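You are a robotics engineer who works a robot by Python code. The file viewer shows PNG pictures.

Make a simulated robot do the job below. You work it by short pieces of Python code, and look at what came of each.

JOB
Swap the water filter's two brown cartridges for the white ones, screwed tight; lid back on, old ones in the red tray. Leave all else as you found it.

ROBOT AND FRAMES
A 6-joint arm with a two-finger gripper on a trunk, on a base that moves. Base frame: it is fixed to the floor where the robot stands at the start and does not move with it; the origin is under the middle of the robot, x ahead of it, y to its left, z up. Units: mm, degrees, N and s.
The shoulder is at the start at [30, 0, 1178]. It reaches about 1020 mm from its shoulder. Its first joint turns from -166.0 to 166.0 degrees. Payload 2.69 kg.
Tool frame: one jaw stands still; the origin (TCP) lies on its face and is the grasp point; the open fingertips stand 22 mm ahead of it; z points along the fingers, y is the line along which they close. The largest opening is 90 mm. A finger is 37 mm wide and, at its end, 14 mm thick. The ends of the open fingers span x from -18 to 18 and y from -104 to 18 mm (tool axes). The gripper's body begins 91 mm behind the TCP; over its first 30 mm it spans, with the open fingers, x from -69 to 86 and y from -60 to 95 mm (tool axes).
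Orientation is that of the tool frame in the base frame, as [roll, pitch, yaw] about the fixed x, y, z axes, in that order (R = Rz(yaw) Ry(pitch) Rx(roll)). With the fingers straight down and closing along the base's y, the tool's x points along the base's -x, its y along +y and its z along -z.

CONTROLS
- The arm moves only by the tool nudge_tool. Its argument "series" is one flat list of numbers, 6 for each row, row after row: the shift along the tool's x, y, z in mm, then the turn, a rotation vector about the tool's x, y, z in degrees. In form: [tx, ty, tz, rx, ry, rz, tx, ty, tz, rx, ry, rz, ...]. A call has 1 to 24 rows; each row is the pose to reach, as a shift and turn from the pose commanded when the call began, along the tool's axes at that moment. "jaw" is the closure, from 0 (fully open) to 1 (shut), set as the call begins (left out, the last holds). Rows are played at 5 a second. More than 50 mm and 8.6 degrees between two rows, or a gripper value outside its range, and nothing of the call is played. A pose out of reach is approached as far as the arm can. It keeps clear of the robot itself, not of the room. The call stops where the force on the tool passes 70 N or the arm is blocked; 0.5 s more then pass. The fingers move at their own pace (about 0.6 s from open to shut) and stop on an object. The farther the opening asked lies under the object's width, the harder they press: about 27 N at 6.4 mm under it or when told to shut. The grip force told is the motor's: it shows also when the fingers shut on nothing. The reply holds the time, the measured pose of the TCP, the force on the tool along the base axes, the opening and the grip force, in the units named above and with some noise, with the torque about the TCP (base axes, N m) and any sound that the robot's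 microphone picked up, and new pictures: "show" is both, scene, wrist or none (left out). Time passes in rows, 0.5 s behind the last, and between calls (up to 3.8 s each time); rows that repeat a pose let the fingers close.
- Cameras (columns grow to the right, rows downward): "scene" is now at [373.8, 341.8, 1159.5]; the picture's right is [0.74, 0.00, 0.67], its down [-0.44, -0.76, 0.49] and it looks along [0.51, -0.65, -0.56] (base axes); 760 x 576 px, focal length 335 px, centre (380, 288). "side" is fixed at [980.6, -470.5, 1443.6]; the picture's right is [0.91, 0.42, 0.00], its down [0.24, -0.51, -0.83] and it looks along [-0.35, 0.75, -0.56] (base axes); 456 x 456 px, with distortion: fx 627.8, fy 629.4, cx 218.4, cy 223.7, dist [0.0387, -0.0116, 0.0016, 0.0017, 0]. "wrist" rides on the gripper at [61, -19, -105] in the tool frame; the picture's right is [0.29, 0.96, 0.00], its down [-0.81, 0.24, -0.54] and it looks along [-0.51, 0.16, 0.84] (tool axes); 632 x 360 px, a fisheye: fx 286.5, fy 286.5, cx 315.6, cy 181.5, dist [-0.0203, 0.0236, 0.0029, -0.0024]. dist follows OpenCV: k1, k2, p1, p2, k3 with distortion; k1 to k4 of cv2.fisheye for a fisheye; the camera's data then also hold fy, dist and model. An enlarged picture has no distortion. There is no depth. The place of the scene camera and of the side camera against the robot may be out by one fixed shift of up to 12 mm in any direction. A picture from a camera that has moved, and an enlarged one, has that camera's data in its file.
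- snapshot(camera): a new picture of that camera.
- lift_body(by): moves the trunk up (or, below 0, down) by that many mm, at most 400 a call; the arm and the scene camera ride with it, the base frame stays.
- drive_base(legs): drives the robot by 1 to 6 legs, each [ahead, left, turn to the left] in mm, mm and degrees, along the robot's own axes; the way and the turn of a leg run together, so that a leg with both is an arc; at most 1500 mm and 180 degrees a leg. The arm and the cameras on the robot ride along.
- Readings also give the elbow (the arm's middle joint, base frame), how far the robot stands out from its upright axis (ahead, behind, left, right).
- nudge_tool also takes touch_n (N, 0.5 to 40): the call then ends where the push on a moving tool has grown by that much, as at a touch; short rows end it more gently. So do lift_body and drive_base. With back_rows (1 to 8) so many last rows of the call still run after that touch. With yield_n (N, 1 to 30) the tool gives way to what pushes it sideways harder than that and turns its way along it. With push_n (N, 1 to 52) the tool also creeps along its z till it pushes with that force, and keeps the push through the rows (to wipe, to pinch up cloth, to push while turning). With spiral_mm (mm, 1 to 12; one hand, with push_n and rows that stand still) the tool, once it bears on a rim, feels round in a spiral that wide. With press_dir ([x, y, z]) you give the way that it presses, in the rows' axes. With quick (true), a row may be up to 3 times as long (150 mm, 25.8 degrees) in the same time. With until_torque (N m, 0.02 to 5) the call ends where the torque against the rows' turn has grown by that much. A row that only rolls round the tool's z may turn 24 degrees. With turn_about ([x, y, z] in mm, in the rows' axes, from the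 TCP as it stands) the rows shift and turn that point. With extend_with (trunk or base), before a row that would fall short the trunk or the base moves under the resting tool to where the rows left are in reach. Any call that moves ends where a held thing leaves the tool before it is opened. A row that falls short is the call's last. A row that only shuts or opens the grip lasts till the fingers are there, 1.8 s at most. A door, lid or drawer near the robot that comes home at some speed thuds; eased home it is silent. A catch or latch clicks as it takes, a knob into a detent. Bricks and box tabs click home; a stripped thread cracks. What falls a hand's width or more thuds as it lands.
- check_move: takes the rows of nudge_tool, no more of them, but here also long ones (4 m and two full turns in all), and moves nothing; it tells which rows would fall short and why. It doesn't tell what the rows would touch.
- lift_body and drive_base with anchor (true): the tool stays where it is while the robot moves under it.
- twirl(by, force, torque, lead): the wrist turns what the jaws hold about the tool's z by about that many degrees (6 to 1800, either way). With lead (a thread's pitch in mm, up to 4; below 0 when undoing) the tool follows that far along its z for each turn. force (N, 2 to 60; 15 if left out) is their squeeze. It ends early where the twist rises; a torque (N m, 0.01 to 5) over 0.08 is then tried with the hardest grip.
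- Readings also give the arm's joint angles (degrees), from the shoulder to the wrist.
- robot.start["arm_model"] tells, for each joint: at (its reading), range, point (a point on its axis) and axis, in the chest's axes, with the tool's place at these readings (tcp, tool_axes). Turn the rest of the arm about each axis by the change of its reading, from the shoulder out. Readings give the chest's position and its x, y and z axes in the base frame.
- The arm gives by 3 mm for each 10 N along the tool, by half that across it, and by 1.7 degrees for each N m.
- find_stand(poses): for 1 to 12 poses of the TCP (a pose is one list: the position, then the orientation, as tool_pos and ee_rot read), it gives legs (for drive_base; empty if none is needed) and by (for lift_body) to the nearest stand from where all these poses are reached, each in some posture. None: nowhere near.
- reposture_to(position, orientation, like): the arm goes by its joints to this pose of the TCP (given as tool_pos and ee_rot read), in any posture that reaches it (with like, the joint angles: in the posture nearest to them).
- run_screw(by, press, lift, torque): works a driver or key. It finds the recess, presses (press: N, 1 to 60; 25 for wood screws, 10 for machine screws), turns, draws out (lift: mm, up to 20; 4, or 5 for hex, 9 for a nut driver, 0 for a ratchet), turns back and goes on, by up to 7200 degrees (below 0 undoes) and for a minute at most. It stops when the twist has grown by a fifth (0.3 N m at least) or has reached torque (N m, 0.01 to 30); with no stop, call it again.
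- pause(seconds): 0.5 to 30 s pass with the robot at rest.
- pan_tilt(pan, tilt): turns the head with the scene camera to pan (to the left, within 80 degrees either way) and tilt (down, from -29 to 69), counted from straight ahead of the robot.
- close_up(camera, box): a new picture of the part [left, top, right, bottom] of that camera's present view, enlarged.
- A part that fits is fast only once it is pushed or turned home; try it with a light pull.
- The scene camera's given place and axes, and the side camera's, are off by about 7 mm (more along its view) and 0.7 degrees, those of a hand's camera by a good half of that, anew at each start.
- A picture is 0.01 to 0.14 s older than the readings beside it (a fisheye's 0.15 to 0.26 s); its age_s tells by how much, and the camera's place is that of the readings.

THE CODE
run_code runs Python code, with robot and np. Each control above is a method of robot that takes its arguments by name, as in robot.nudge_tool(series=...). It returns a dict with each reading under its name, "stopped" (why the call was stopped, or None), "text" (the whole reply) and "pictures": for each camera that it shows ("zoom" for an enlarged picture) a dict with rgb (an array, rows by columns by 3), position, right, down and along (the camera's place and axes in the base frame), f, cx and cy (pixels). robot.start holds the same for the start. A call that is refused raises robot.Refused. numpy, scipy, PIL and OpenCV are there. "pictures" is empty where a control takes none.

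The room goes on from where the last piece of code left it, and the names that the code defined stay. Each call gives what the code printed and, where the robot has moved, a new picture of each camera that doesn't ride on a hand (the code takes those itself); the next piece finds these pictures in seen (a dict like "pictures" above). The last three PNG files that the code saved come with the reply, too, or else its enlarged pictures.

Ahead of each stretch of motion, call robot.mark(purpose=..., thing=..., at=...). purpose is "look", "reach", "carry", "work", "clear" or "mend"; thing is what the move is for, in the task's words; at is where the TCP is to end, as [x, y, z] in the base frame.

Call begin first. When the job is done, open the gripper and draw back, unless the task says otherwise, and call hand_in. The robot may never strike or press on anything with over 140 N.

Request:
begin()

```text
The code runs in /workdir/runs/start0.
time: 0.0
tool_pos: [306.2, 305.0, 1070.4]
ee_rot: [-179.8, -0.2, -180.0]
contact_force: [0.4, 0.2, 0.1]
wrist_torque: [-0.01, -0.01, 0.01]
grip_width: 89.9
finger_force: 0.1
joint angles: [-47.8, 13.3, 0.0, 125.2, 0.0, 41.5, 47.8]
elbow: [117.8, 93.3, 1562.6]
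trunk travel left (down, up): [-247.0, 293.0]
robot x, y, heading: [2.6, 1.4, 0.0]
stands out: [399.0, 270.0, 415.0, 270.0]
chest position: [2.7, 1.6, 1178.2]
chest axes: [[1.0, 0.0, -0.0017], [0.0, 1.0, -0.0014], [0.0017, 0.0014, 1.0]]
head pan, tilt: [-42.1, 40.8]
at 0 s; pictures: scene, side
```

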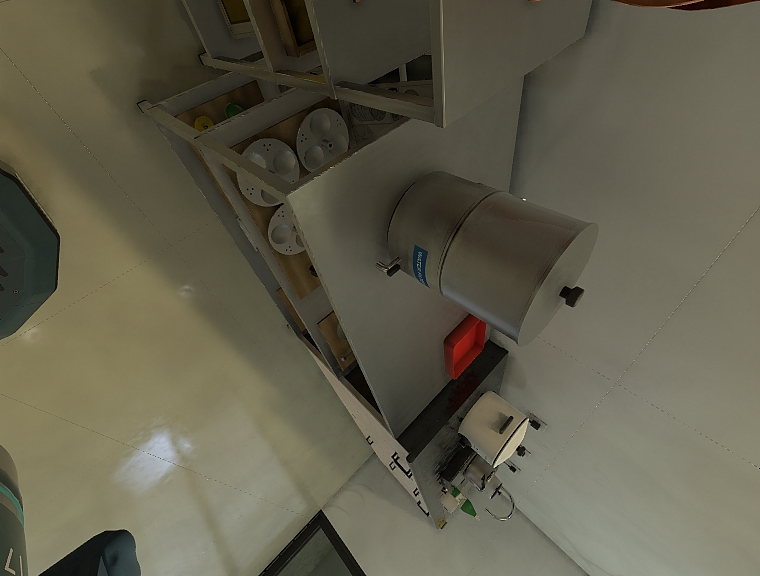

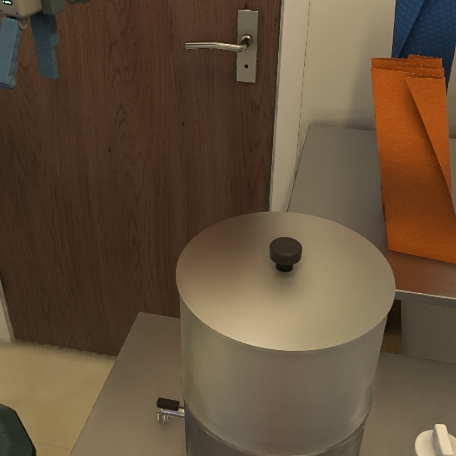

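```python
for k,v in robot.start.items():
    if k!='pictures': print(k, v)
for k,v in robot.start['pictures'].items():
    print(k,{a:(b if a!='rgb' else b.shape) for a,b in v.items()})
r=robot.snapshot(camera='wrist')
from PIL import Image
w=r['pictures']['wrist']
print({a:(b if a!='rgb' else b.shape) for a,b in w.items()})
Image.fromarray(w['rgb']).resize((1264,720)).save('w.png')
print([m for m in dir(robot) if not m.startswith('_')])
```

```text
stopped None
text time: 0.0
tool_pos: [306.2, 305.0, 1070.4]
ee_rot: [-179.8, -0.2, -180.0]
contact_force: [0.4, 0.2, 0.1]
wrist_torque: [-0.01, -0.01, 0.01]
grip_width: 89.9
finger_force: 0.1
joint angles: [-47.8, 13.3, 0.0, 125.2, 0.0, 41.5, 47.8]
elbow: [117.8, 93.3, 1562.6]
trunk travel left (down, up): [-247.0, 293.0]
robot x, y, heading: [2.6, 1.4, 0.0]
stands out: [399.0, 270.0, 415.0, 270.0]
chest position: [2.7, 1.6, 1178.2]
chest axes: [[1.0, 0.0, -0.0017], [0.0, 1.0, -0.0014], [0.0017, 0.0014, 1.0]]
head pan, tilt: [-42.1, 40.8]
time 0.0
tool_pos [306.2, 305.0, 1070.4]
ee_rot [-179.8, -0.2, -180.0]
contact_force [0.4, 0.2, 0.1]
wrist_torque [-0.01, -0.01, 0.01]
grip_width 89.9
finger_force 0.1
joint angles [-47.8, 13.3, 0.0, 125.2, 0.0, 41.5, 47.8]
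elbow [117.8, 93.3, 1562.6]
trunk travel left (down, up) [-247.0, 293.0]
robot x, y, heading [2.6, 1.4, 0.0]
stands out [399.0, 270.0, 415.0, 270.0]
chest position [2.7, 1.6, 1178.2]
chest axes [[1.0, 0.0, -0.0017], [0.0, 1.0, -0.0014], [0.0017, 0.0014, 1.0]]
head pan, tilt [-42.1, 40.8]
arm_model {'at': [-47.8, 13.26, 0.0, 125.21, -0.03, 41.49, 47.81], 'range': [[-164.0, 164.0], [-84.0, 118.0], [0.0, 0.0], [2.0, 147.0], [-164.0, 164.0], [-115.0, 115.0], [-172.0, 172.0]], 'point': [[28.3, -1.4, -172.4], [28.0, -1.6, 0.7], [46.6, 18.9, 119.2], [115.7, 95.3, 386.7], [189.1, 176.1, 323.5], [302.8, 301.4, 133.2], [302.9, 301.6, 63.2]], 'axis': [[0.0017, 0.0014, -1.0], [-0.7408, 0.6717, -0.0003], [0.0, 0.0, 0.0], [-0.7408, 0.6717, -0.0003], [0.4466, 0.4922, -0.7472], [-0.741, 0.6715, -0.0006], [0.0023, 0.0017, -1.0]], 'slides': [False, False, False, False, False, False, False], 'tcp': [303.3, 301.8, -104.8], 'tool_axes': [[-1.0, -0.0001, -0.0023], [-0.0001, 1.0, 0.0017], [0.0023, 0.0017, -1.0]]}
scene {'position': array([ 373.8,  341.8, 1159.5]), 'right': array([0.7423, 0.0008, 0.67  ]), 'down': array([-0.4378, -0.7564,  0.486 ]), 'along': array([ 0.5072, -0.6541, -0.5611]), 'f': 335.0, 'cx': 380.0, 'cy': 288.0, 'age_s': 0.073, 'rgb': (576, 760, 3)}
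wrist {'position': array([ 245.6,  286.6, 1176.6]), 'right': array([-2.898e-01,  9.571e-01,  7.000e-04]), 'down': array([0.8078, 0.2442, 0.5365]), 'along': array([ 0.5133,  0.1561, -0.8438]), 'f': 286.5, 'cx': 315.6, 'cy': 181.5, 'fy': 286.5, 'dist': array([-0.0203,  0.0236,  0.0029, -0.0024]), 'model': 'fisheye', 'age_s': 0.178, 'rgb': (360, 632, 3)}
side {'position': array([ 980.6, -470.5, 1443.6]), 'right': array([0.9067, 0.4217, 0.    ]), 'down': array([ 0.238 , -0.5116, -0.8256]), 'along': array([-0.3482,  0.7486, -0.5643]), 'f': 627.8, 'cx': 218.4, 'cy': 223.7, 'fy': 629.4, 'dist': array([ 0.0387, -0.0116,  0.0016,  0.0017,  0.    ]), 'model': 'radial', 'age_s': 0.076, 'rgb': (456, 456, 3)}
{'position': array([ 245.6,  286.6, 1176.6]), 'right': array([-2.898e-01,  9.571e-01,  7.000e-04]), 'down': array([0.8078, 0.2442, 0.5365]), 'along': array([ 0.5133,  0.1561, -0.8438]), 'f': 286.5, 'cx': 315.6, 'cy': 181.5, 'fy': 286.5, 'dist': array([-0.0203,  0.0236,  0.0029, -0.0024]), 'model': 'fisheye', 'age_s': 0.178, 'rgb': (360, 632, 3)}
['Refused', 'start']
at 0 s; pictures: w.png
```

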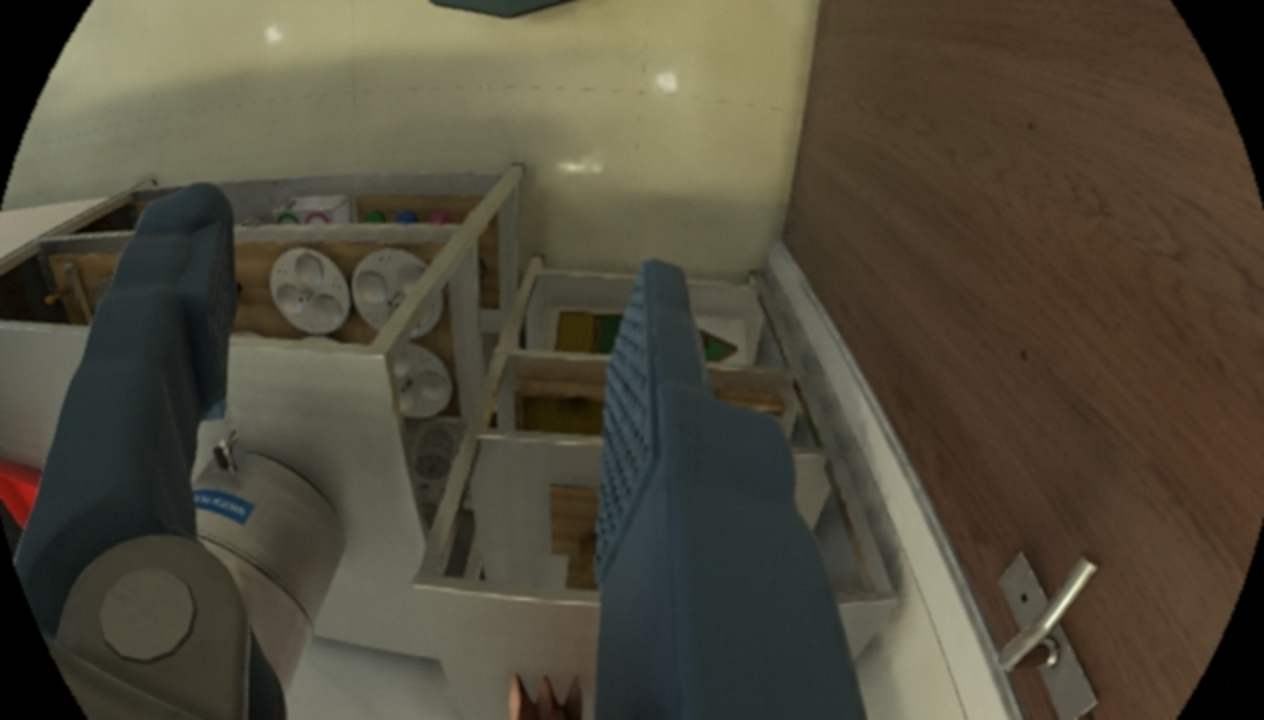

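```python
import cv2
from scipy.spatial.transform import Rotation as Rot
def ray(c,u,v):
    f=c['f'];fy=c.get('fy',f)
    K=np.array([[f,0,c['cx']],[0,fy,c['cy']],[0,0,1.]])
    p=np.array([[[u,v]]],float)
    m=c.get('model')
    if m=='fisheye': q=cv2.fisheye.undistortPoints(p,K,np.array(c['dist'],float))[0,0]
    elif c.get('dist') is not None: q=cv2.undistortPoints(p,K,np.array(c['dist'],float))[0,0]
    else: q=np.array([(u-c['cx'])/f,(v-c['cy'])/fy])
    d=np.array(c['right'])*q[0]+np.array(c['down'])*q[1]+np.array(c['along'])
    return np.array(c['position'],float),d/np.linalg.norm(d)
def proj(c,P):
    P=np.atleast_2d(np.array(P,float))-np.array(c['position'])
    X=np.stack([P@np.array(c['right']),P@np.array(c['down']),P@np.array(c['along'])],1)
    f=c['f'];fy=c.get('fy',f)
    K=np.array([[f,0,c['cx']],[0,fy,c['cy']],[0,0,1.]])
    m=c.get('model')
    if m=='fisheye':
        r=np.hypot(X[:,0],X[:,1]);th=np.arctan2(r,X[:,2]);k=c['dist']
        td=th*(1+k[0]*th**2+k[1]*th**4+k[2]*th**6+k[3]*th**8)
        return np.stack([f*td*X[:,0]/r+c['cx'],fy*td*X[:,1]/r+c['cy']],1)
    d=np.array(c['dist'],float) if c.get('dist') is not None else np.zeros(5)
    return cv2.projectPoints(X,np.zeros(3),np.zeros(3),K,d)[0][:,0]
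def tri(rs):
    A=np.zeros((3,3));b=np.zeros(3)
    for o,d in rs:
        M=np.eye(3)-np.outer(d,d);A+=M;b+=M@o
    P=np.linalg.solve(A,b)
    return P,[float(np.linalg.norm(np.cross(P-o,d))) for o,d in rs]
def onz(c,u,v,z):
    o,d=ray(c,u,v);return o+d*(z-o[2])/d[2]
S0=robot.start['pictures']['scene'];D0=robot.start['pictures']['side']
print(tri([ray(S0,578,297),ray(D0,285,246)]))
print(tri([ray(S0,394,268),ray(D0,168,403)]))
z1=robot.close_up(camera='scene',box=[370,150,630,400])['pictures']['zoom']
z2=robot.close_up(camera='side',box=[160,190,420,450])['pictures']['zoom']
z3=robot.close_up(camera='side',box=[376,376,456,456])['pictures']['zoom']
print({a:(b if a!='rgb' else b.shape) for a,b in z1.items()})
```

```text
(array([ 833.32330392,    6.57111749, 1082.23253643]), [3.7105499588924205, 3.7105499588924746])
(array([708.59908791, -24.90449635, 822.7531125 ]), [3.751723034238485, 3.7517230342383563])
{'position': array([ 373.8,  341.8, 1159.5]), 'right': array([0.7423, 0.0008, 0.67  ]), 'down': array([-0.4378, -0.7564,  0.486 ]), 'along': array([ 0.5072, -0.6541, -0.5611]), 'f': 771.8, 'cx': 103.5, 'cy': 318.0, 'age_s': 0.073, 'rgb': (576, 760, 3)}
at 0 s; pictures: 003_zoom.png, 004_zoom.png, 005_zoom.png
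```

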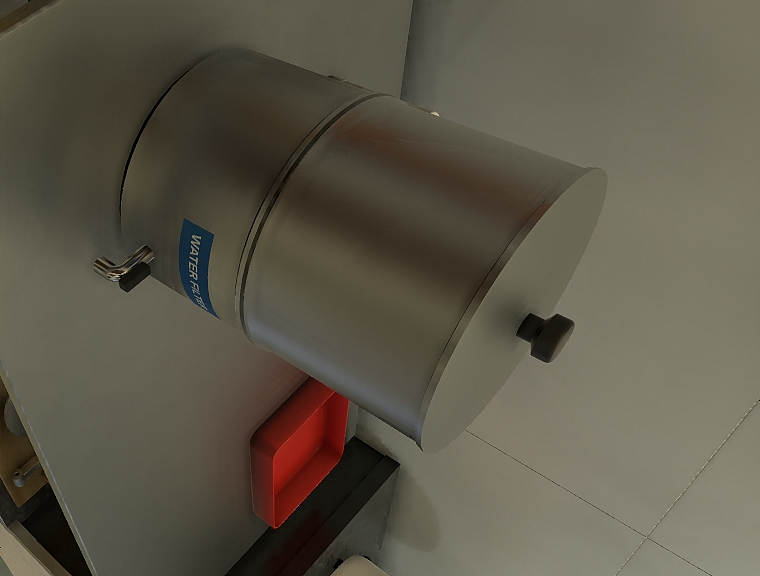

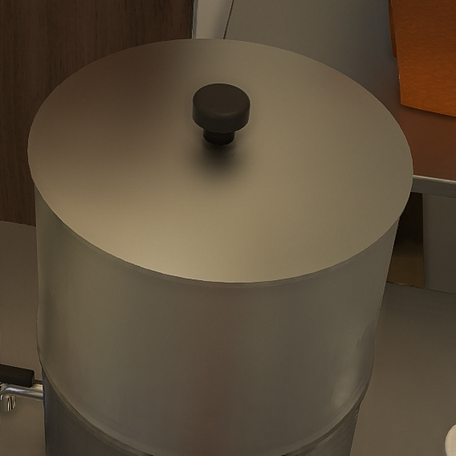

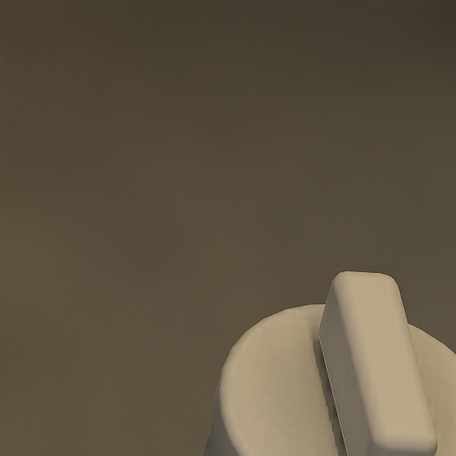

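```python
print('corner',tri([ray(S0,288,195),ray(D0,139,312)]))
print('corner',tri([ray(S0,288,195),ray(D0,139,312),ray(w,192,176)]))
zt=tri([ray(S0,288,195),ray(D0,139,312)])[0][2]
for n,p in dict(front_r=(394,436),back=(523,77),back2=(511,190),left=(411,119),tray1=(445,340),tray2=(453,379),tray3=(483,350),tray4=(470,315)).items(): print(n,onz(S0,*p,zt))
print('shelf corner',tri([ray(S0,442,126),ray(w,208,292)]), tri([ray(D0,310,124),ray(w,448,300)]))
from scipy.optimize import least_squares
def circfit(obs,x0,fixz=None):
    def res(x):
        out=[]
        for c,u,v in obs:
            o,d=ray(c,u,v)
            z=x[2] if fixz is None else fixz
            t=np.linspace(0,2*np.pi,1440)
            P=np.stack([x[0]+x[3]*np.cos(t),x[1]+x[3]*np.sin(t),z+0*t],1)
            out.append(np.min(np.linalg.norm(np.cross(P-o,d),axis=1)))
        return out
    s=least_squares(res,x0,diff_step=1e-3);return s.x,np.round(s.fun,1)
obs=[(z2,*p) for p in [(28,150),(220,39),(413,170),(230,282),(100,60),(340,70),(110,257),(350,255)]]+[(z1,*p) for p in [(605,172),(428,452),(490,286),(568,300)]]
print(circfit(obs,[833,7,1050,105]))
for z in (850,880,900,930): print(z,onz(z3,390,350,z))
```

```text
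corner (array([558.67375032, 145.6699405 , 773.29363013]), [1.944090216525848, 1.9440902165257952])
corner (array([555.09526776, 146.70770195, 768.72875766]), [6.675510420124169, 1.3583063229771632, 7.043238296655217])
front_r [ 792.04874759 -856.93137389  773.29363013]
back [1104.61310618  223.95979412  773.29363013]
back2 [1183.8459577   -36.738491    773.29363013]
left [787.23555891 200.43080273 773.29363013]
tray1 [1007.1643139  -495.80233545  773.29363013]
tray2 [1124.20122671 -830.66564594  773.29363013]
tray3 [1326.96383395 -814.46430141  773.29363013]
tray4 [1132.07017546 -465.61445683  773.29363013]
shelf corner (array([756.20215407, 213.53487183, 858.43339527]), [0.9072276954444167, 0.9072276954443542]) (array([643.91211323, 707.31464283, 866.52843282]), [3.413063172386333, 3.413063172386284])
(array([8.34862644e+02, 1.95889871e-01, 1.05422486e+03, 1.07692294e+02]), array([0.6, 1.1, 2.1, 0.6, 1. , 0.8, 2.4, 1.3, 2.9, 3.5, 0.2, 6.2]))
850 [1019.36433429   41.96647526  850.        ]
880 [1017.40522036   16.06688925  880.        ]
900 [1016.09914441   -1.19950143  900.        ]
930 [1014.14003048  -27.09908744  930.        ]
at 0 s; pictures: none, as the robot has not moved
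```

```python
z4=robot.close_up(camera='scene',box=[410,295,530,395])['pictures']['zoom']
z5=robot.close_up(camera='scene',box=[450,150,570,240])['pictures']['zoom']
print(proj(D0,[S0['position']]))
r=robot.find_stand(poses=[[834,3,1250,180,0,180],[834,3,980,180,0,180],[1017,10,870,180,0,180],[1017,60,1220,180,0,180],[1000,-480,880,180,0,180],[800,-280,810,180,0,180]])
print(r['text'])
```

```text
[[84.98320381 13.95500651]]
legs: None
by: None
at 0 s; pictures: scene, side, 006_zoom.png, 007_zoom.png
```

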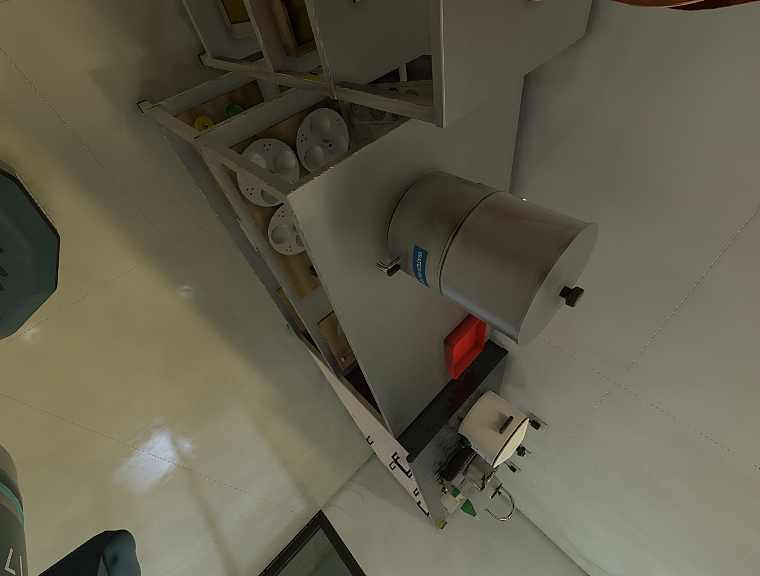

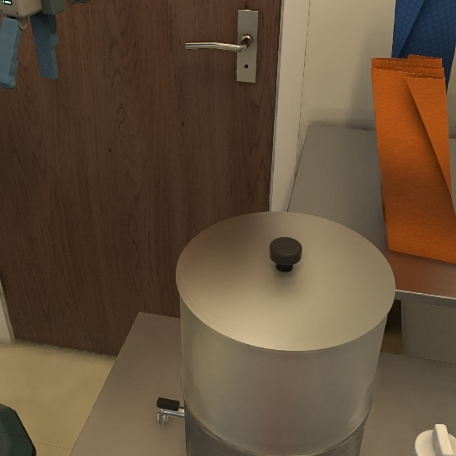

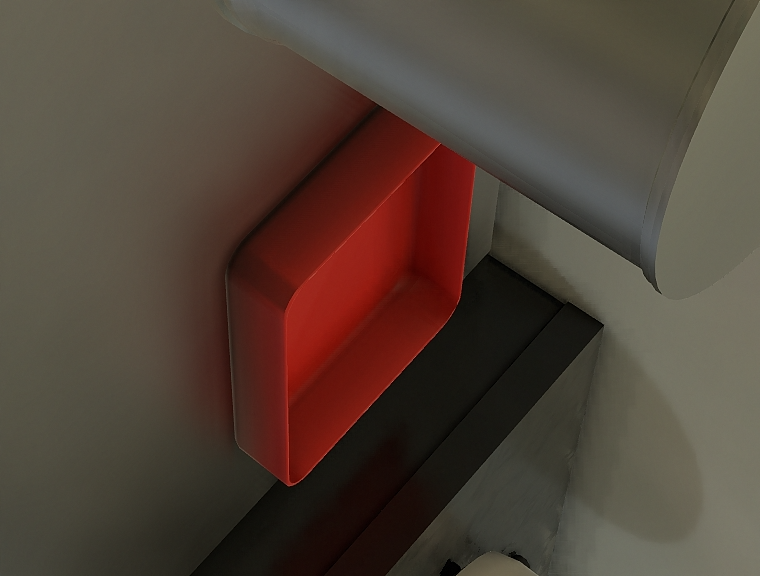

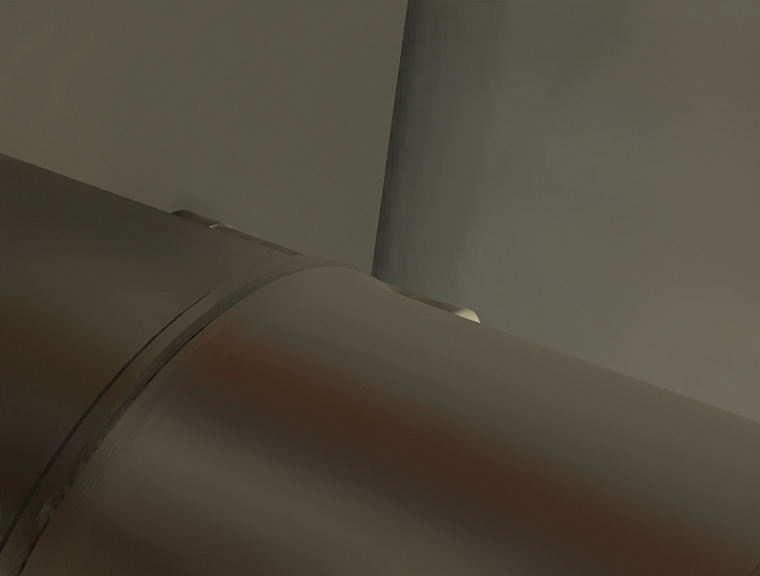

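```python
for p in [(228,270),(236,440),(380,105)]: print(onz(z4,*p,773))
for z in (810,820,830):
    print(z,[np.round(onz(z4,*p,z)) for p in [(286,305),(291,485),(460,303)]])
print('cart base',onz(z5,178,211,773))
for z in (880,900,920): print(z,onz(z5,474,315,z),onz(z3,320,306,z))
print('right end',onz(z4,490,255,773),onz(z4,192,575,773))
for poses in ([[834,3,1250,180,0,180],[834,3,980,180,0,180],[1017,-10,900,180,0,180],[1030,-80,1230,180,0,180],[800,-280,810,180,0,180]],
 [[834,3,1250,180,0,180],[834,3,980,180,0,180],[1100,-550,880,180,0,180]],[[1100,-550,880,180,0,180]]):
    print(robot.find_stand(poses=poses)['text'])
```

```text
[1001.57848305 -500.95055417  773.        ]
[1049.64950215 -707.93599051  773.        ]
[1129.64679035 -455.75487967  773.        ]
810 [array([1007., -502.,  810.]), array([1065., -733.,  810.]), array([1238., -691.,  810.])]
820 [array([ 989., -478.,  820.]), array([1045., -702.,  820.]), array([1213., -661.,  820.])]
830 [array([ 971., -454.,  830.]), array([1026., -671.,  830.]), array([1188., -632.,  830.])]
cart base [1017.6707503    30.77245459  773.        ]
880 [1033.26907985   25.11918698  880.        ] [1003.98398785   20.63373068  880.        ]
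900 [986.07987914  47.77971027 900.        ] [1003.1541799     3.20528034  900.        ]
920 [938.89067844  70.44023357 920.        ] [1002.32437196  -14.22317     920.        ]
right end [1355.46718141 -766.03793742  773.        ] [1029.99677372 -845.62725914  773.        ]
legs: [[300.0, -75.0, 0.0]]
by: 100.0
legs: [[375.0, -450.0, 0.0]]
by: 100.0
legs: [[450.0, -750.0, 0.0]]
by: 0.0
at 0 s; pictures: scene, side
```

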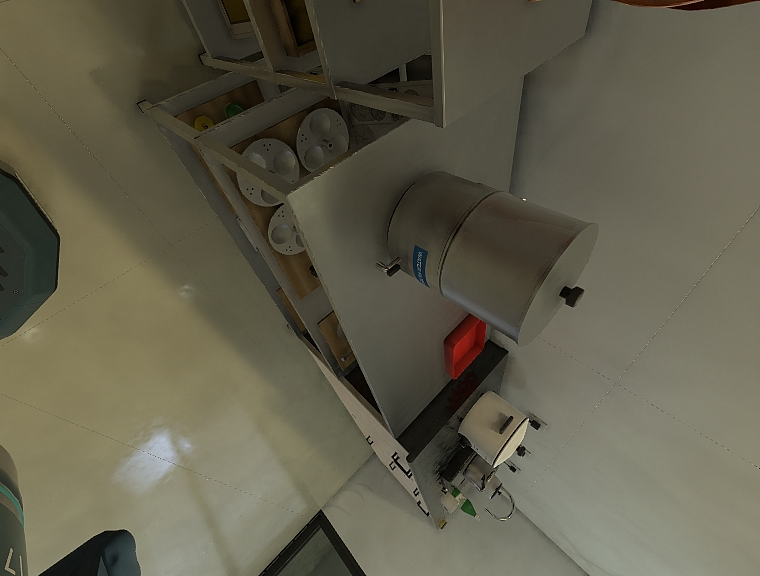

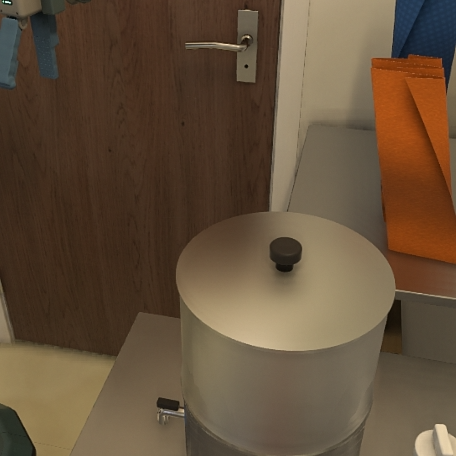

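```python
robot.mark(purpose='reach',thing="water filter's lid",at=[590,-10,1200])
r=robot.lift_body(by=130);print(r['stopped'],r['tool_pos'])
r=robot.drive_base(legs=[[315,-415,13]]);print(r['text'])
last=r
w1=robot.snapshot(camera='wrist')['pictures']['wrist']
Image.fromarray(w1['rgb']).resize((1264,720),Image.LANCZOS).save('w.png')
```

```text
None [306.1, 305.8, 1199.8]
time: 5.6
tool_pos: [591.9, -6.2, 1200.7]
ee_rot: [-179.9, -0.1, -167.0]
contact_force: [-0.2, -0.7, 0.3]
wrist_torque: [0.01, 0.02, 0.01]
grip_width: 89.9
finger_force: 0.1
joint angles: [-47.8, 13.3, 0.0, 125.1, 0.0, 41.6, 47.8]
elbow: [454.2, -250.8, 1694.9]
trunk travel left (down, up): [-377.0, 163.0]
robot x, y, heading: [359.2, -377.2, 13.0]
stands out: [399.0, 270.0, 416.0, 270.0]
chest position: [363.0, -370.9, 1307.0]
chest axes: [[0.9742, 0.2255, -0.0019], [-0.2255, 0.9742, -0.0013], [0.0015, 0.0017, 1.0]]
head pan, tilt: [-42.1, 40.8]
at 6 s; pictures: scene, side, w.png
```

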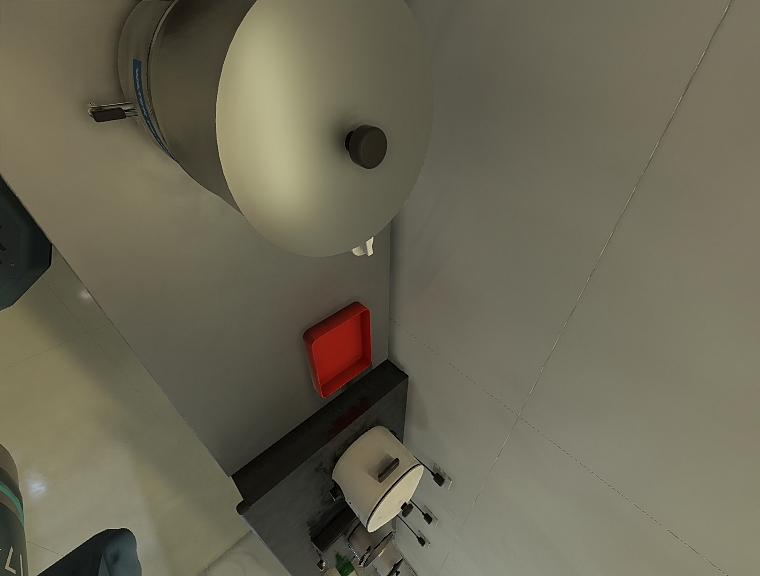

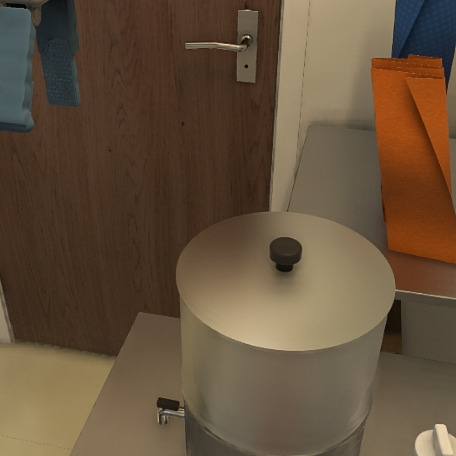

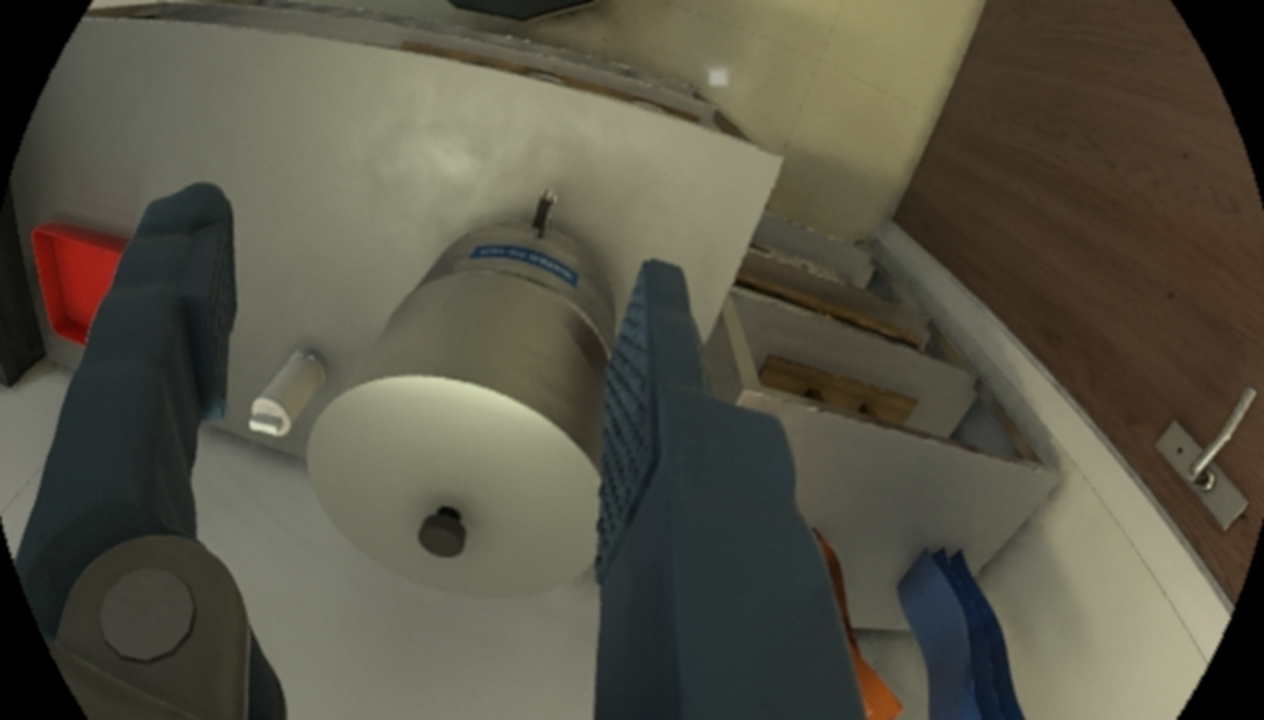

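```python
S1=seen['scene']
def cu(cam,u,v,hw,hh=None):
    hh=hh or hw
    return robot.close_up(camera=cam,box=[int(u-hw),int(v-hh),int(u+hw),int(v+hh)])['pictures']['zoom']
ka=cu('scene',366,146,63,48);kb=cu('side',285,254,38);kc=cu('wrist',221,267,53,30)
print(tri([ray(S1,371,246),ray(w1,132,213)]), onz(w1,153,182,773))
print(tri([ray(S0,288,195),ray(w1,391,78),ray(D0,139,312)]))
```

```text
(array([1083.09206684, -237.79813682,  856.11166558]), [4.858833421207279, 4.858833421207053]) [1029.67011339 -223.42727273  773.        ]
(array([557.23202434, 142.51166861, 771.47785146]), [5.159475305584504, 6.814984026972956, 2.5836290204688934])
at 6 s; pictures: 018_zoom.png, 019_zoom.png, 020_zoom.png
```

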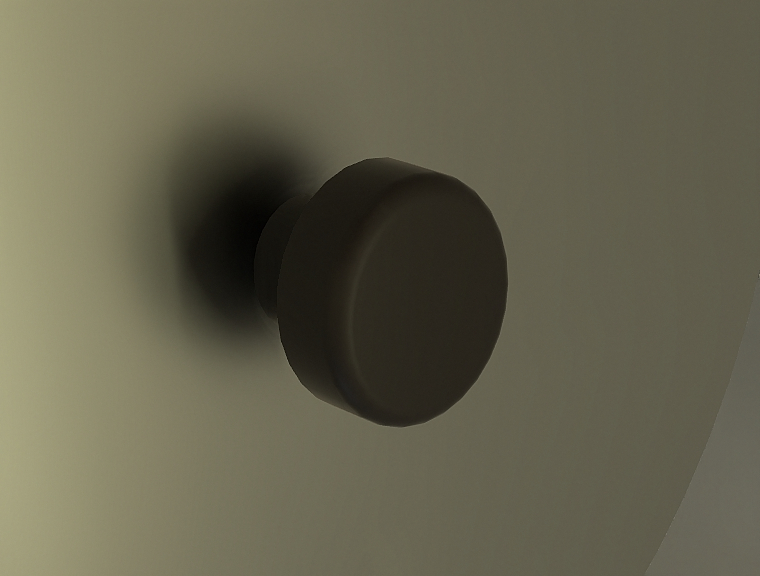

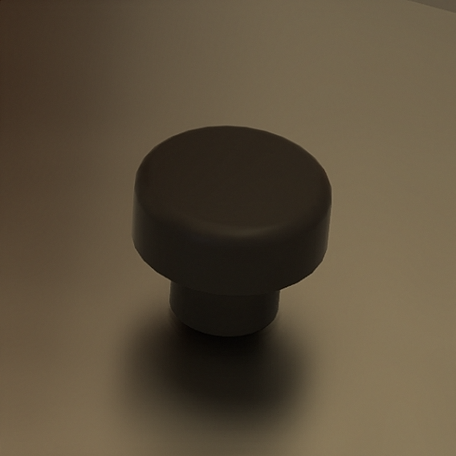

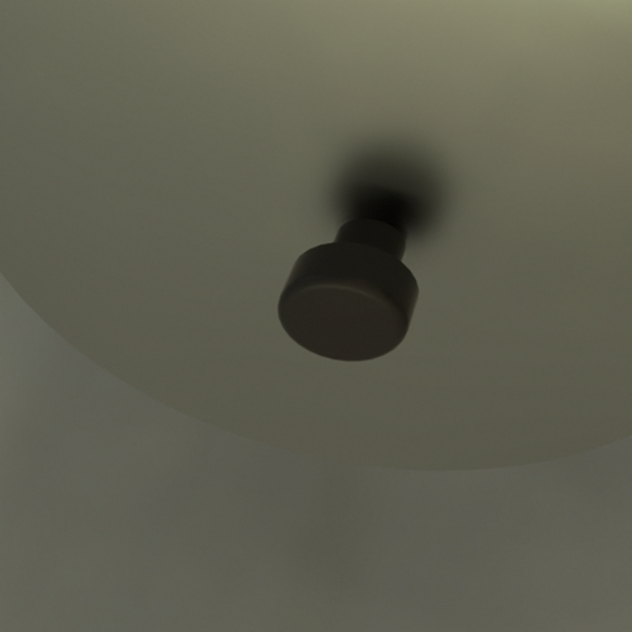

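```python
rs=[ray(ka,427,299),ray(kb,234,179),ray(kc,344,323),ray(z1,562,343)]
print(tri(rs)); print(tri(rs[:2]),tri(rs[1:3]),tri([rs[0],rs[3]]))
K=tri(rs)[0]
print('dia',198/kb['f']*((K-kb['position'])@kb['along']), 139/kc['f']*((K-kc['position'])@kc['along']))
def Rof(r): return Rot.from_euler('xyz',r['ee_rot'],degrees=True)
def Rdown(yaw): # yaw: heading of tool +y minus 90 (0 = start pose)
    return Rot.from_euler('xyz',[180,0,180+yaw],degrees=True)
AM=robot.start['arm_model']
def fk(q,r):
    T=np.eye(4);pts=[]
    for i in range(7):
        a=np.array(AM['axis'][i]);p=np.array(AM['point'][i])
        pts.append((T@np.r_[p,1])[:3])
        if np.linalg.norm(a)<.5: continue
        R=Rot.from_rotvec(a/np.linalg.norm(a)*np.radians(q[i]-AM['at'][i])).as_matrix()
        M=np.eye(4);M[:3,:3]=R;M[:3,3]=p-R@p;T=T@M
    C=np.array(r['chest axes']).T;c=np.array(r['chest position'])
    return c+C@(T@np.r_[AM['tcp'],1])[:3],C@T[:3,:3]@np.array(AM['tool_axes']).T,[c+C@p for p in pts]
def ik(p,R,r,q0=None):
    q0=np.array(r['joint angles'] if q0 is None else q0,float)
    def res(q):
        a,b,_=fk(q,r);return np.r_[a-p,300*(Rot.from_matrix(b)*R.inv()).as_rotvec(),q[2]]
    s=least_squares(res,q0);return np.round(s.x,1),round(float(np.linalg.norm(s.fun)),1)
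print(fk(last['joint angles'],last)[0],last['tool_pos'])
for p in ([834,3,1085],[834,3,1200],[1016,10,890],[1045,-225,890],[1060,-540,890],[1075,-610,890],[800,-330,810]):
    print(p,ik(np.array(p,float),Rdown(13),last))
fa=cu('side',45,85,45,55)
```

```text
(array([ 837.60904834,   -2.0488154 , 1085.06247027]), [1.7764334928625976, 3.2993735124251926, 5.11766894623797, 5.792569456810498])
(array([ 835.88285154,   -2.64095505, 1087.47029853]), [1.6963252512130371, 1.6963252512126876]) (array([ 834.09711361,   -5.22470934, 1085.69554196]), [1.9134630497955796, 1.913463049795683]) (array([ 842.68619646,   -1.14476035, 1084.48187012]), [2.2050504700212543, 2.205050470021349])
dia 31.641929313029042 34.11349973218748
[ 590.39108025   -8.26926697 1201.47903621] [591.9, -6.2, 1200.7]
[834, 3, 1085] (array([-26.8,  42.3,   0. ,  96.9,  -0. ,  40.8,  26.8]), 0.0)
[834, 3, 1200] (array([-26.8,  32.6,   0. ,  93.7,  -0. ,  53.7,  26.8]), 0.0)
[1016, 10, 890] (array([-18. ,  82.4,  -0. ,  44.7,  -0. ,  52.9,  18. ]), 0.0)
[1045, -225, 890] (array([ 0.9, 72.7,  0. , 67.4, -0. , 39.9, -0.8]), 0.0)
[1060, -540, 890] (array([ 27.6,  75.7,   0. ,  60.3,  -0. ,  44. , -27.6]), 0.0)
[1075, -610, 890] (array([  32.6,   81.6,   -0. ,   46.4, -180. ,  -52. ,  147.4]), 0.0)
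[800, -330, 810] (array([ 8.000e+00,  6.780e+01, -0.000e+00,  1.151e+02,  1.000e-01,
       -2.900e+00, -8.000e+00]), 0.0)
at 6 s; pictures: 021_zoom.png
```

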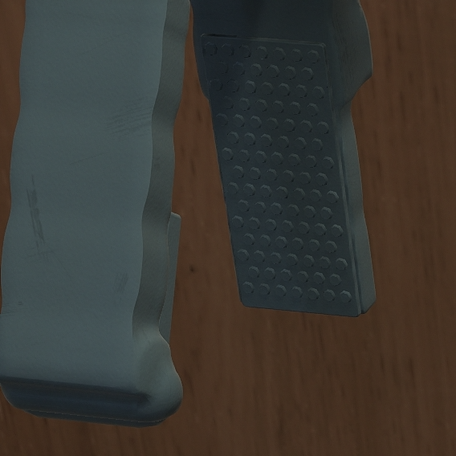

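```python
def to_tool_plane(c,u,v,r,axis=1,val=0.):
    o,d=ray(c,u,v);R=Rof(r);o=R.inv().apply(o-np.array(r['tool_pos']));d=R.inv().apply(d)
    return o+d*(val-o[axis])/d[axis]
for p in [(240,305),(358,317),(202,34),(327,43)]: print(np.round(to_tool_plane(fa,*p,last),1))
from scipy.spatial.transform import Slerp
from scipy.ndimage import gaussian_filter1d
cmd={'p':np.array(last['tool_pos'],float),'R':Rof(last),'yaw':13.}
def path(wps,step=35,rstep=8,smooth=0):
    # wps: (x,y,z,yaw); fingers down. even speed with eased ends, corners rounded by smooth mm
    W=np.array([np.r_[cmd['p'],cmd['yaw']]]+[list(w) for w in wps],float)
    seg=[max(np.linalg.norm(b[:3]-a[:3])/step,abs(b[3]-a[3])/rstep,1e-3) for a,b in zip(W[:-1],W[1:])]
    s=np.r_[0,np.cumsum(seg)];N=2000;t=np.linspace(0,s[-1],N)
    Dn=np.stack([np.interp(t,s,W[:,k]) for k in range(4)],1)
    if smooth:
        sg=smooth/step/s[-1]*N
        E=np.vstack([2*Dn[0]-Dn[:0:-1],Dn,2*Dn[-1]-Dn[-2::-1]])
        Dn=gaussian_filter1d(E,sg,axis=0)[N-1:2*N-1]
    n=max(2,int(np.ceil(s[-1]+1)))
    wgt=np.ones(n);wgt[0]=wgt[-1]=.5
    tt=np.cumsum(wgt)/wgt.sum()*s[-1]
    return np.stack([np.interp(tt,t,Dn[:,k]) for k in range(4)],1)
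def rows_of(P):
    out=[]
    for x in P:
        out+=list(cmd['R'].inv().apply(x[:3]-cmd['p']))+list((cmd['R'].inv()*Rdown(x[3])).as_rotvec(degrees=True))
    return [float(round(v,3)) for v in out]
def yaw_meas(r,near):
    y=Rof(r).apply([0,1,0]);a=np.degrees(np.arctan2(y[1],y[0]))-90
    return a+360*round((near-a)/360)
def brief(r):
    print('t',r['time'],'stop',r['stopped'],'pos',r['tool_pos'],'rot',r['ee_rot'],'F',r['contact_force'],'T',r['wrist_torque'],'grip',r['grip_width'],r['finger_force'],'q',r['joint angles'])
    std=('time','tool_pos','ee_rot','contact_force','wrist_torque','grip_width','finger_force','joint angles','elbow','trunk travel','robot x','stands out','chest','head pan')
    for l in r['text'].split('\n'):
        if not l.startswith(std): print('   >',l)
def play(P,**kw):
    global last
    P=np.array(P,float)
    for i in range(0,len(P),24):
        Q=P[i:i+24]
        r=robot.nudge_tool(series=rows_of(Q),**kw);last=r;brief(r)
        if r['stopped'] or any(k in kw for k in('push_n','yield_n')):
            cmd.update(p=np.array(r['tool_pos'],float),R=Rof(r),yaw=yaw_meas(r,(cmd['yaw']+Q[-1,3])/2))
            if r['stopped']: return r
        else: cmd.update(p=Q[-1,:3].copy(),R=Rdown(Q[-1,3]),yaw=Q[-1,3])
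    return r
def go(wps,step=35,rstep=8,smooth=0,**kw): return play(path(wps,step,rstep,smooth),**kw)
def ydir(yaw): return np.array([-np.sin(np.radians(yaw)),np.cos(np.radians(yaw))])
def at(c,off,z,yaw): return np.r_[np.array(c[:2])+off*ydir(yaw),z,yaw]
def wsnap(name='w.png'):
    w=robot.snapshot(camera='wrist')['pictures']['wrist']
    Image.fromarray(w['rgb']).resize((1264,720),Image.LANCZOS).save(name);return w
KN=np.array([836,-3,1085.])
h=at(KN,20,1128,13)
robot.mark(purpose='reach',thing="water filter's lid",at=list(at(KN,16,1084,13)[:3]))
go([at(KN-[50,10,0],20,1175,13),h],smooth=25,jaw=0.25)
w2=wsnap()
```

```text
[14.3  0.  13.6]
[-15.8   0.   13.9]
[ 12.9   0.  -52.2]
[-17.3   0.  -52.3]
t 8.6 stop None pos [829.9, 14.1, 1128.6] rot [-179.8, -0.2, -167.0] F [0.3, 0.4, 0.1] T [-0.03, 0.01, 0.0] grip 68.0 0.1 q [-27.9, 38.3, 0.0, 95.9, -0.1, 45.9, 28.0]
   > joints allow a turn about the tool's z of: [140.0, -200.0]
at 9 s; pictures: scene, side, w.png
```

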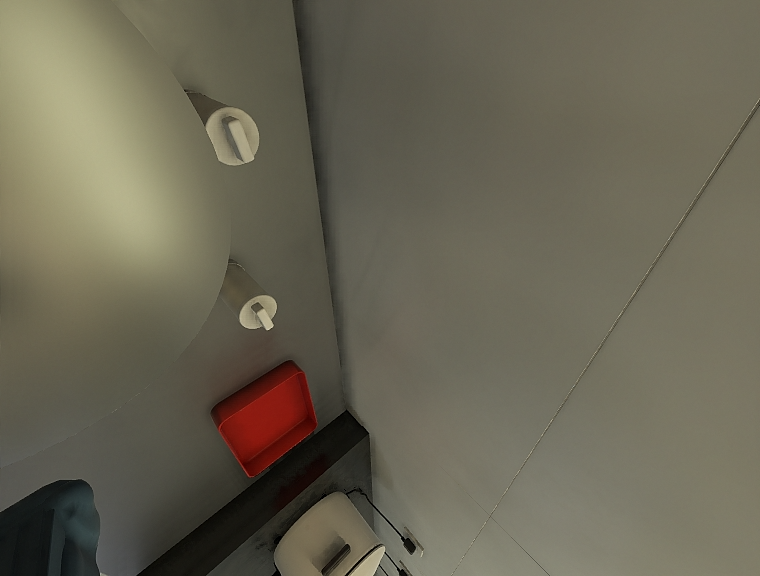

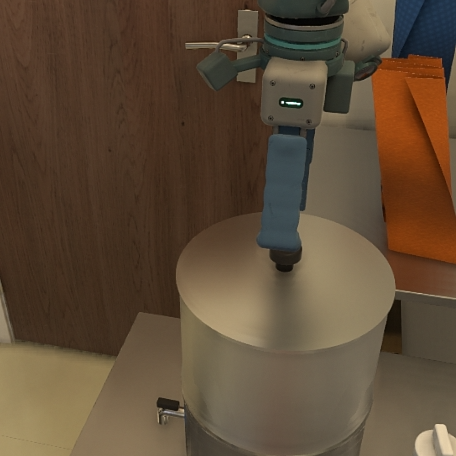

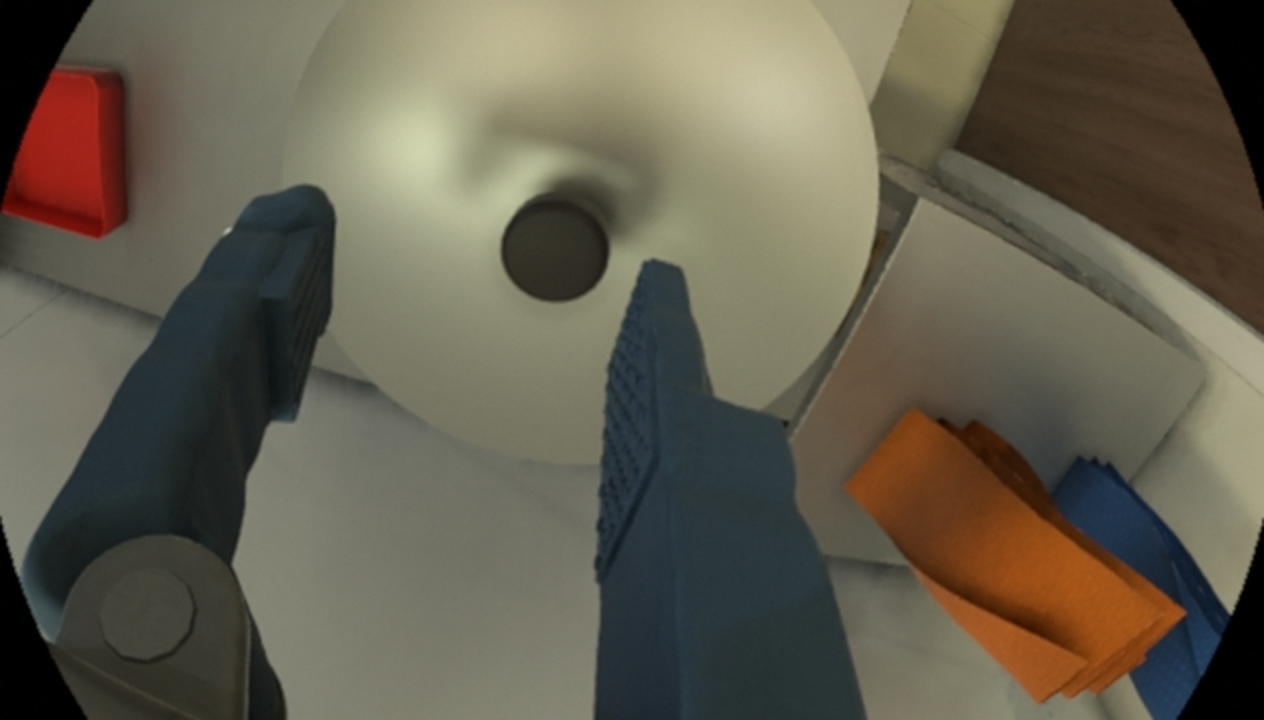

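```python
S2=seen['scene'];r2=last
def intool(c,r):
    R=Rof(r).inv();return np.round(R.apply(c['position']-np.array(r['tool_pos'])),1),np.round(R.apply([c['right'],c['down'],c['along']]),3)
print({a:b for a,b in S2.items() if a!='rgb'})
print(intool(S2,last),intool(S0,robot.start),intool(w2,last))
a2=cu('scene',225,130,63,48);b2=cu('scene',250,295,63,48);k2=cu('wrist',290,140,53,53)
print(tri([ray(w2,277.5,125),ray(kb,234,179)]),tri([ray(w2,277.5,125),ray(kc,344,323)]))
```

```text
{'position': array([ 885.7,   65.8, 1217.8]), 'right': array([0.7239, 0.1696, 0.6687]), 'down': array([-0.2553, -0.8347,  0.488 ]), 'along': array([ 0.6409, -0.524 , -0.561 ]), 'f': 335.0, 'cx': 380.0, 'cy': 288.0, 'age_s': 0.101}
(array([-65.7,  37.5, -89.6]), array([[-0.741,  0.   , -0.671],
       [ 0.438, -0.758, -0.484],
       [-0.509, -0.653,  0.562]])) (array([-67.3,  36.5, -89.5]), array([[-0.74 , -0.002, -0.673],
       [ 0.439, -0.758, -0.482],
       [-0.509, -0.652,  0.562]])) (array([  63. ,  -18.1, -107.3]), array([[ 0.289,  0.957,  0.   ],
       [-0.808,  0.244, -0.537],
       [-0.514,  0.155,  0.844]]))
(array([ 834.16215622,   -6.99842798, 1087.92391533]), [1.7611463556785605, 1.7611463556786457]) (array([ 834.1126037 ,   -7.01461166, 1083.86404275]), [0.6689296820414705, 0.6689296820414429])
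at 9 s; pictures: 025_zoom.png, 026_zoom.png, 027_zoom.png
```

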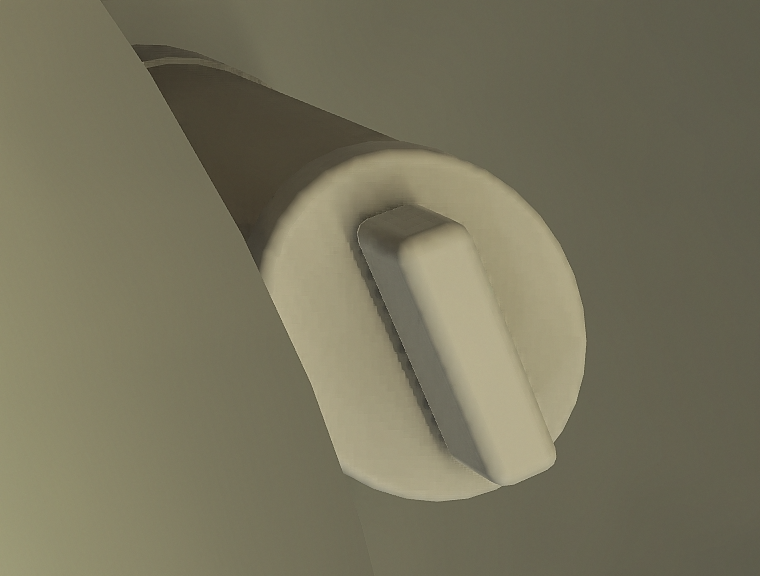

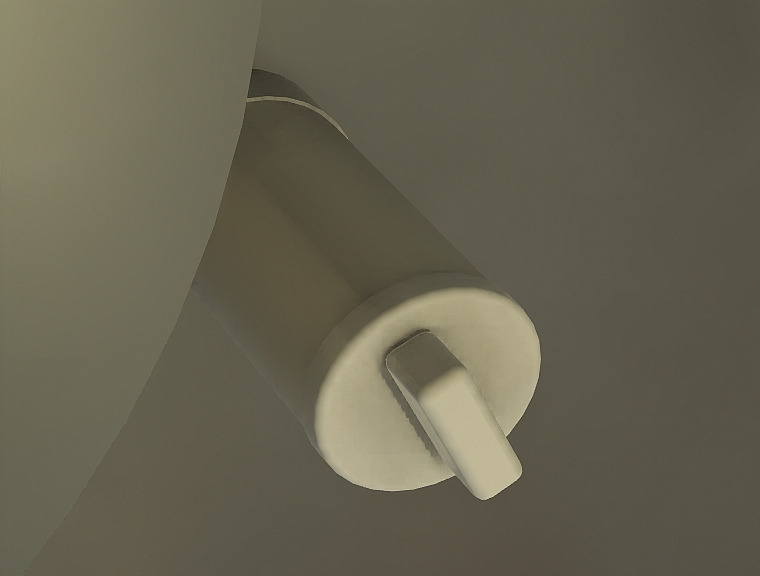

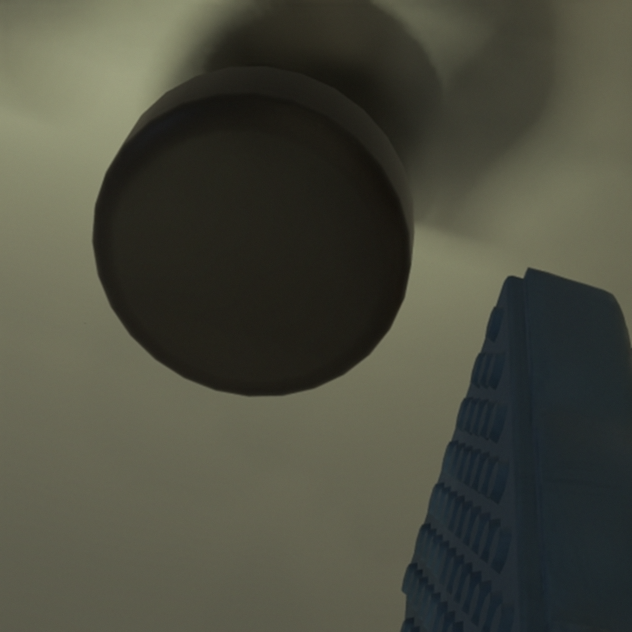

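```python
k3=cu('wrist',315,210,90,90)
fb=cu('side',285,205,70,70)
print(to_tool_plane(k2,508,278,last,0,15), to_tool_plane(w2,298,289,last,0,15))
print(to_tool_plane(k2,528,268,last,0,15),to_tool_plane(k2,612,293,last,0,15))
for z in (41,43,45): print(to_tool_plane(k2,250,246,last,2,z), 316/k2['f']*np.linalg.norm(to_tool_plane(k2,250,246,last,2,z)-[63,-18.1,-107.3]))
def mark_img(c,P,name,lines=False):
    im=c['rgb'].copy()
    for u,v in proj(c,P):
        if abs(u)<5000 and abs(v)<5000: cv2.circle(im,(int(round(u)),int(round(v))),1 if lines else 3,(0,255,0),-1)
    Image.fromarray(im).save(name)
def T2B(P,r): return np.array(r['tool_pos'])+Rof(r).apply(P)
pad=[[x,0,z] for x in(-15,15) for z in(-52,0,14)]
mark_img(k3,T2B(pad,last),'a.png');mark_img(fb,T2B(pad,last),'b.png')
```

```text
[15.         -0.52623265 17.19655207] [ 15.          -7.48865329 -71.7424821 ]
[15.          1.31853574 20.6948469 ] [15.          8.83506563 20.48035335]
[  1.73071135 -22.1871216   41.        ] 31.6374870589416
[  0.90482366 -22.24159089  43.        ] 32.06412238277091
[  0.07893596 -22.29606017  45.        ] 32.49075770725483
at 9 s; pictures: a.png, b.png
```

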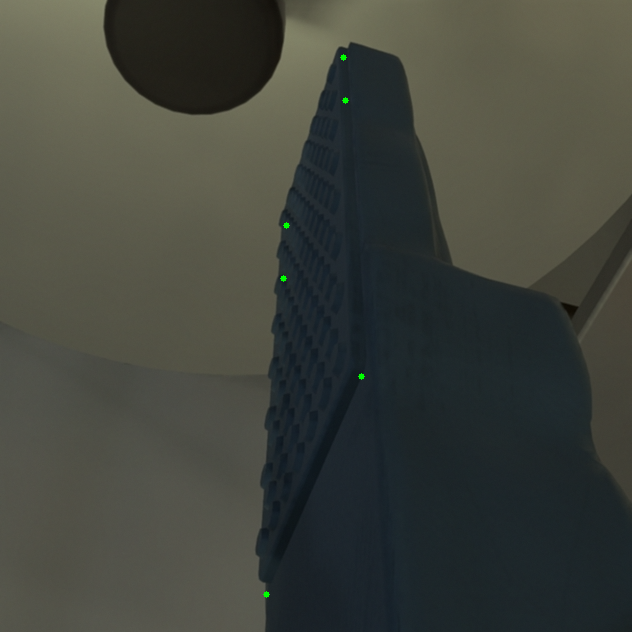

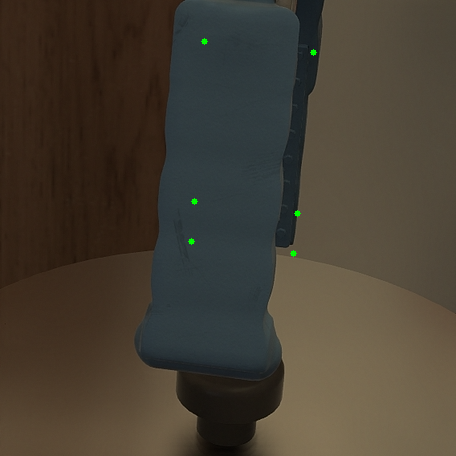

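```python
rr=[robot.snapshot(camera='wrist') for i in range(3)]
print([ (r.get('tool_pos'),r.get('ee_rot'),r['pictures']['wrist']['position']) for r in rr]); print(rr[0]['text'])
def sync(): cmd['p']=np.array(last['tool_pos'],float)
sync()
KN=T2B([0.9,-22.2,43],last);print(KN)
g=at(KN,16.5,1084,13)
go([at(KN,18,1100,13),g],step=20,smooth=6)
play([g]*4,jaw=1.0)
lid_grip=g.copy();r_lid=last
w3=wsnap()
```

```text
[(None, None, array([ 772.9,  -17.3, 1236.2])), (None, None, array([ 772.9,  -17.3, 1236.2])), (None, None, array([ 772.9,  -17.3, 1236.2]))]
taken
[ 833.90473342   -7.91329303 1085.68115752]
t 9.8 stop None pos [829.6, 9.3, 1084.8] rot [180.0, -0.1, -167.0] F [-2.0, 3.0, 1.6] T [0.04, 0.02, 0.07] grip 68.0 0.1 q [-27.4, 42.0, 0.0, 97.2, 0.1, 40.7, 27.3]
   > joints allow a turn about the tool's z of: [140.0, -200.0]
t 11.4 stop None pos [830.3, 9.2, 1084.8] rot [179.7, 0.2, -166.9] F [-1.6, 2.0, 2.3] T [0.16, 0.07, 0.1] grip 30.0 26.8 q [-27.3, 41.9, 0.0, 97.6, 0.3, 40.0, 27.0]
   > mean force: [-1.12, 2.68, 1.67]
   > joints allow a turn about the tool's z of: [140.0, -200.0]
at 11 s; pictures: scene, side, w.png
```

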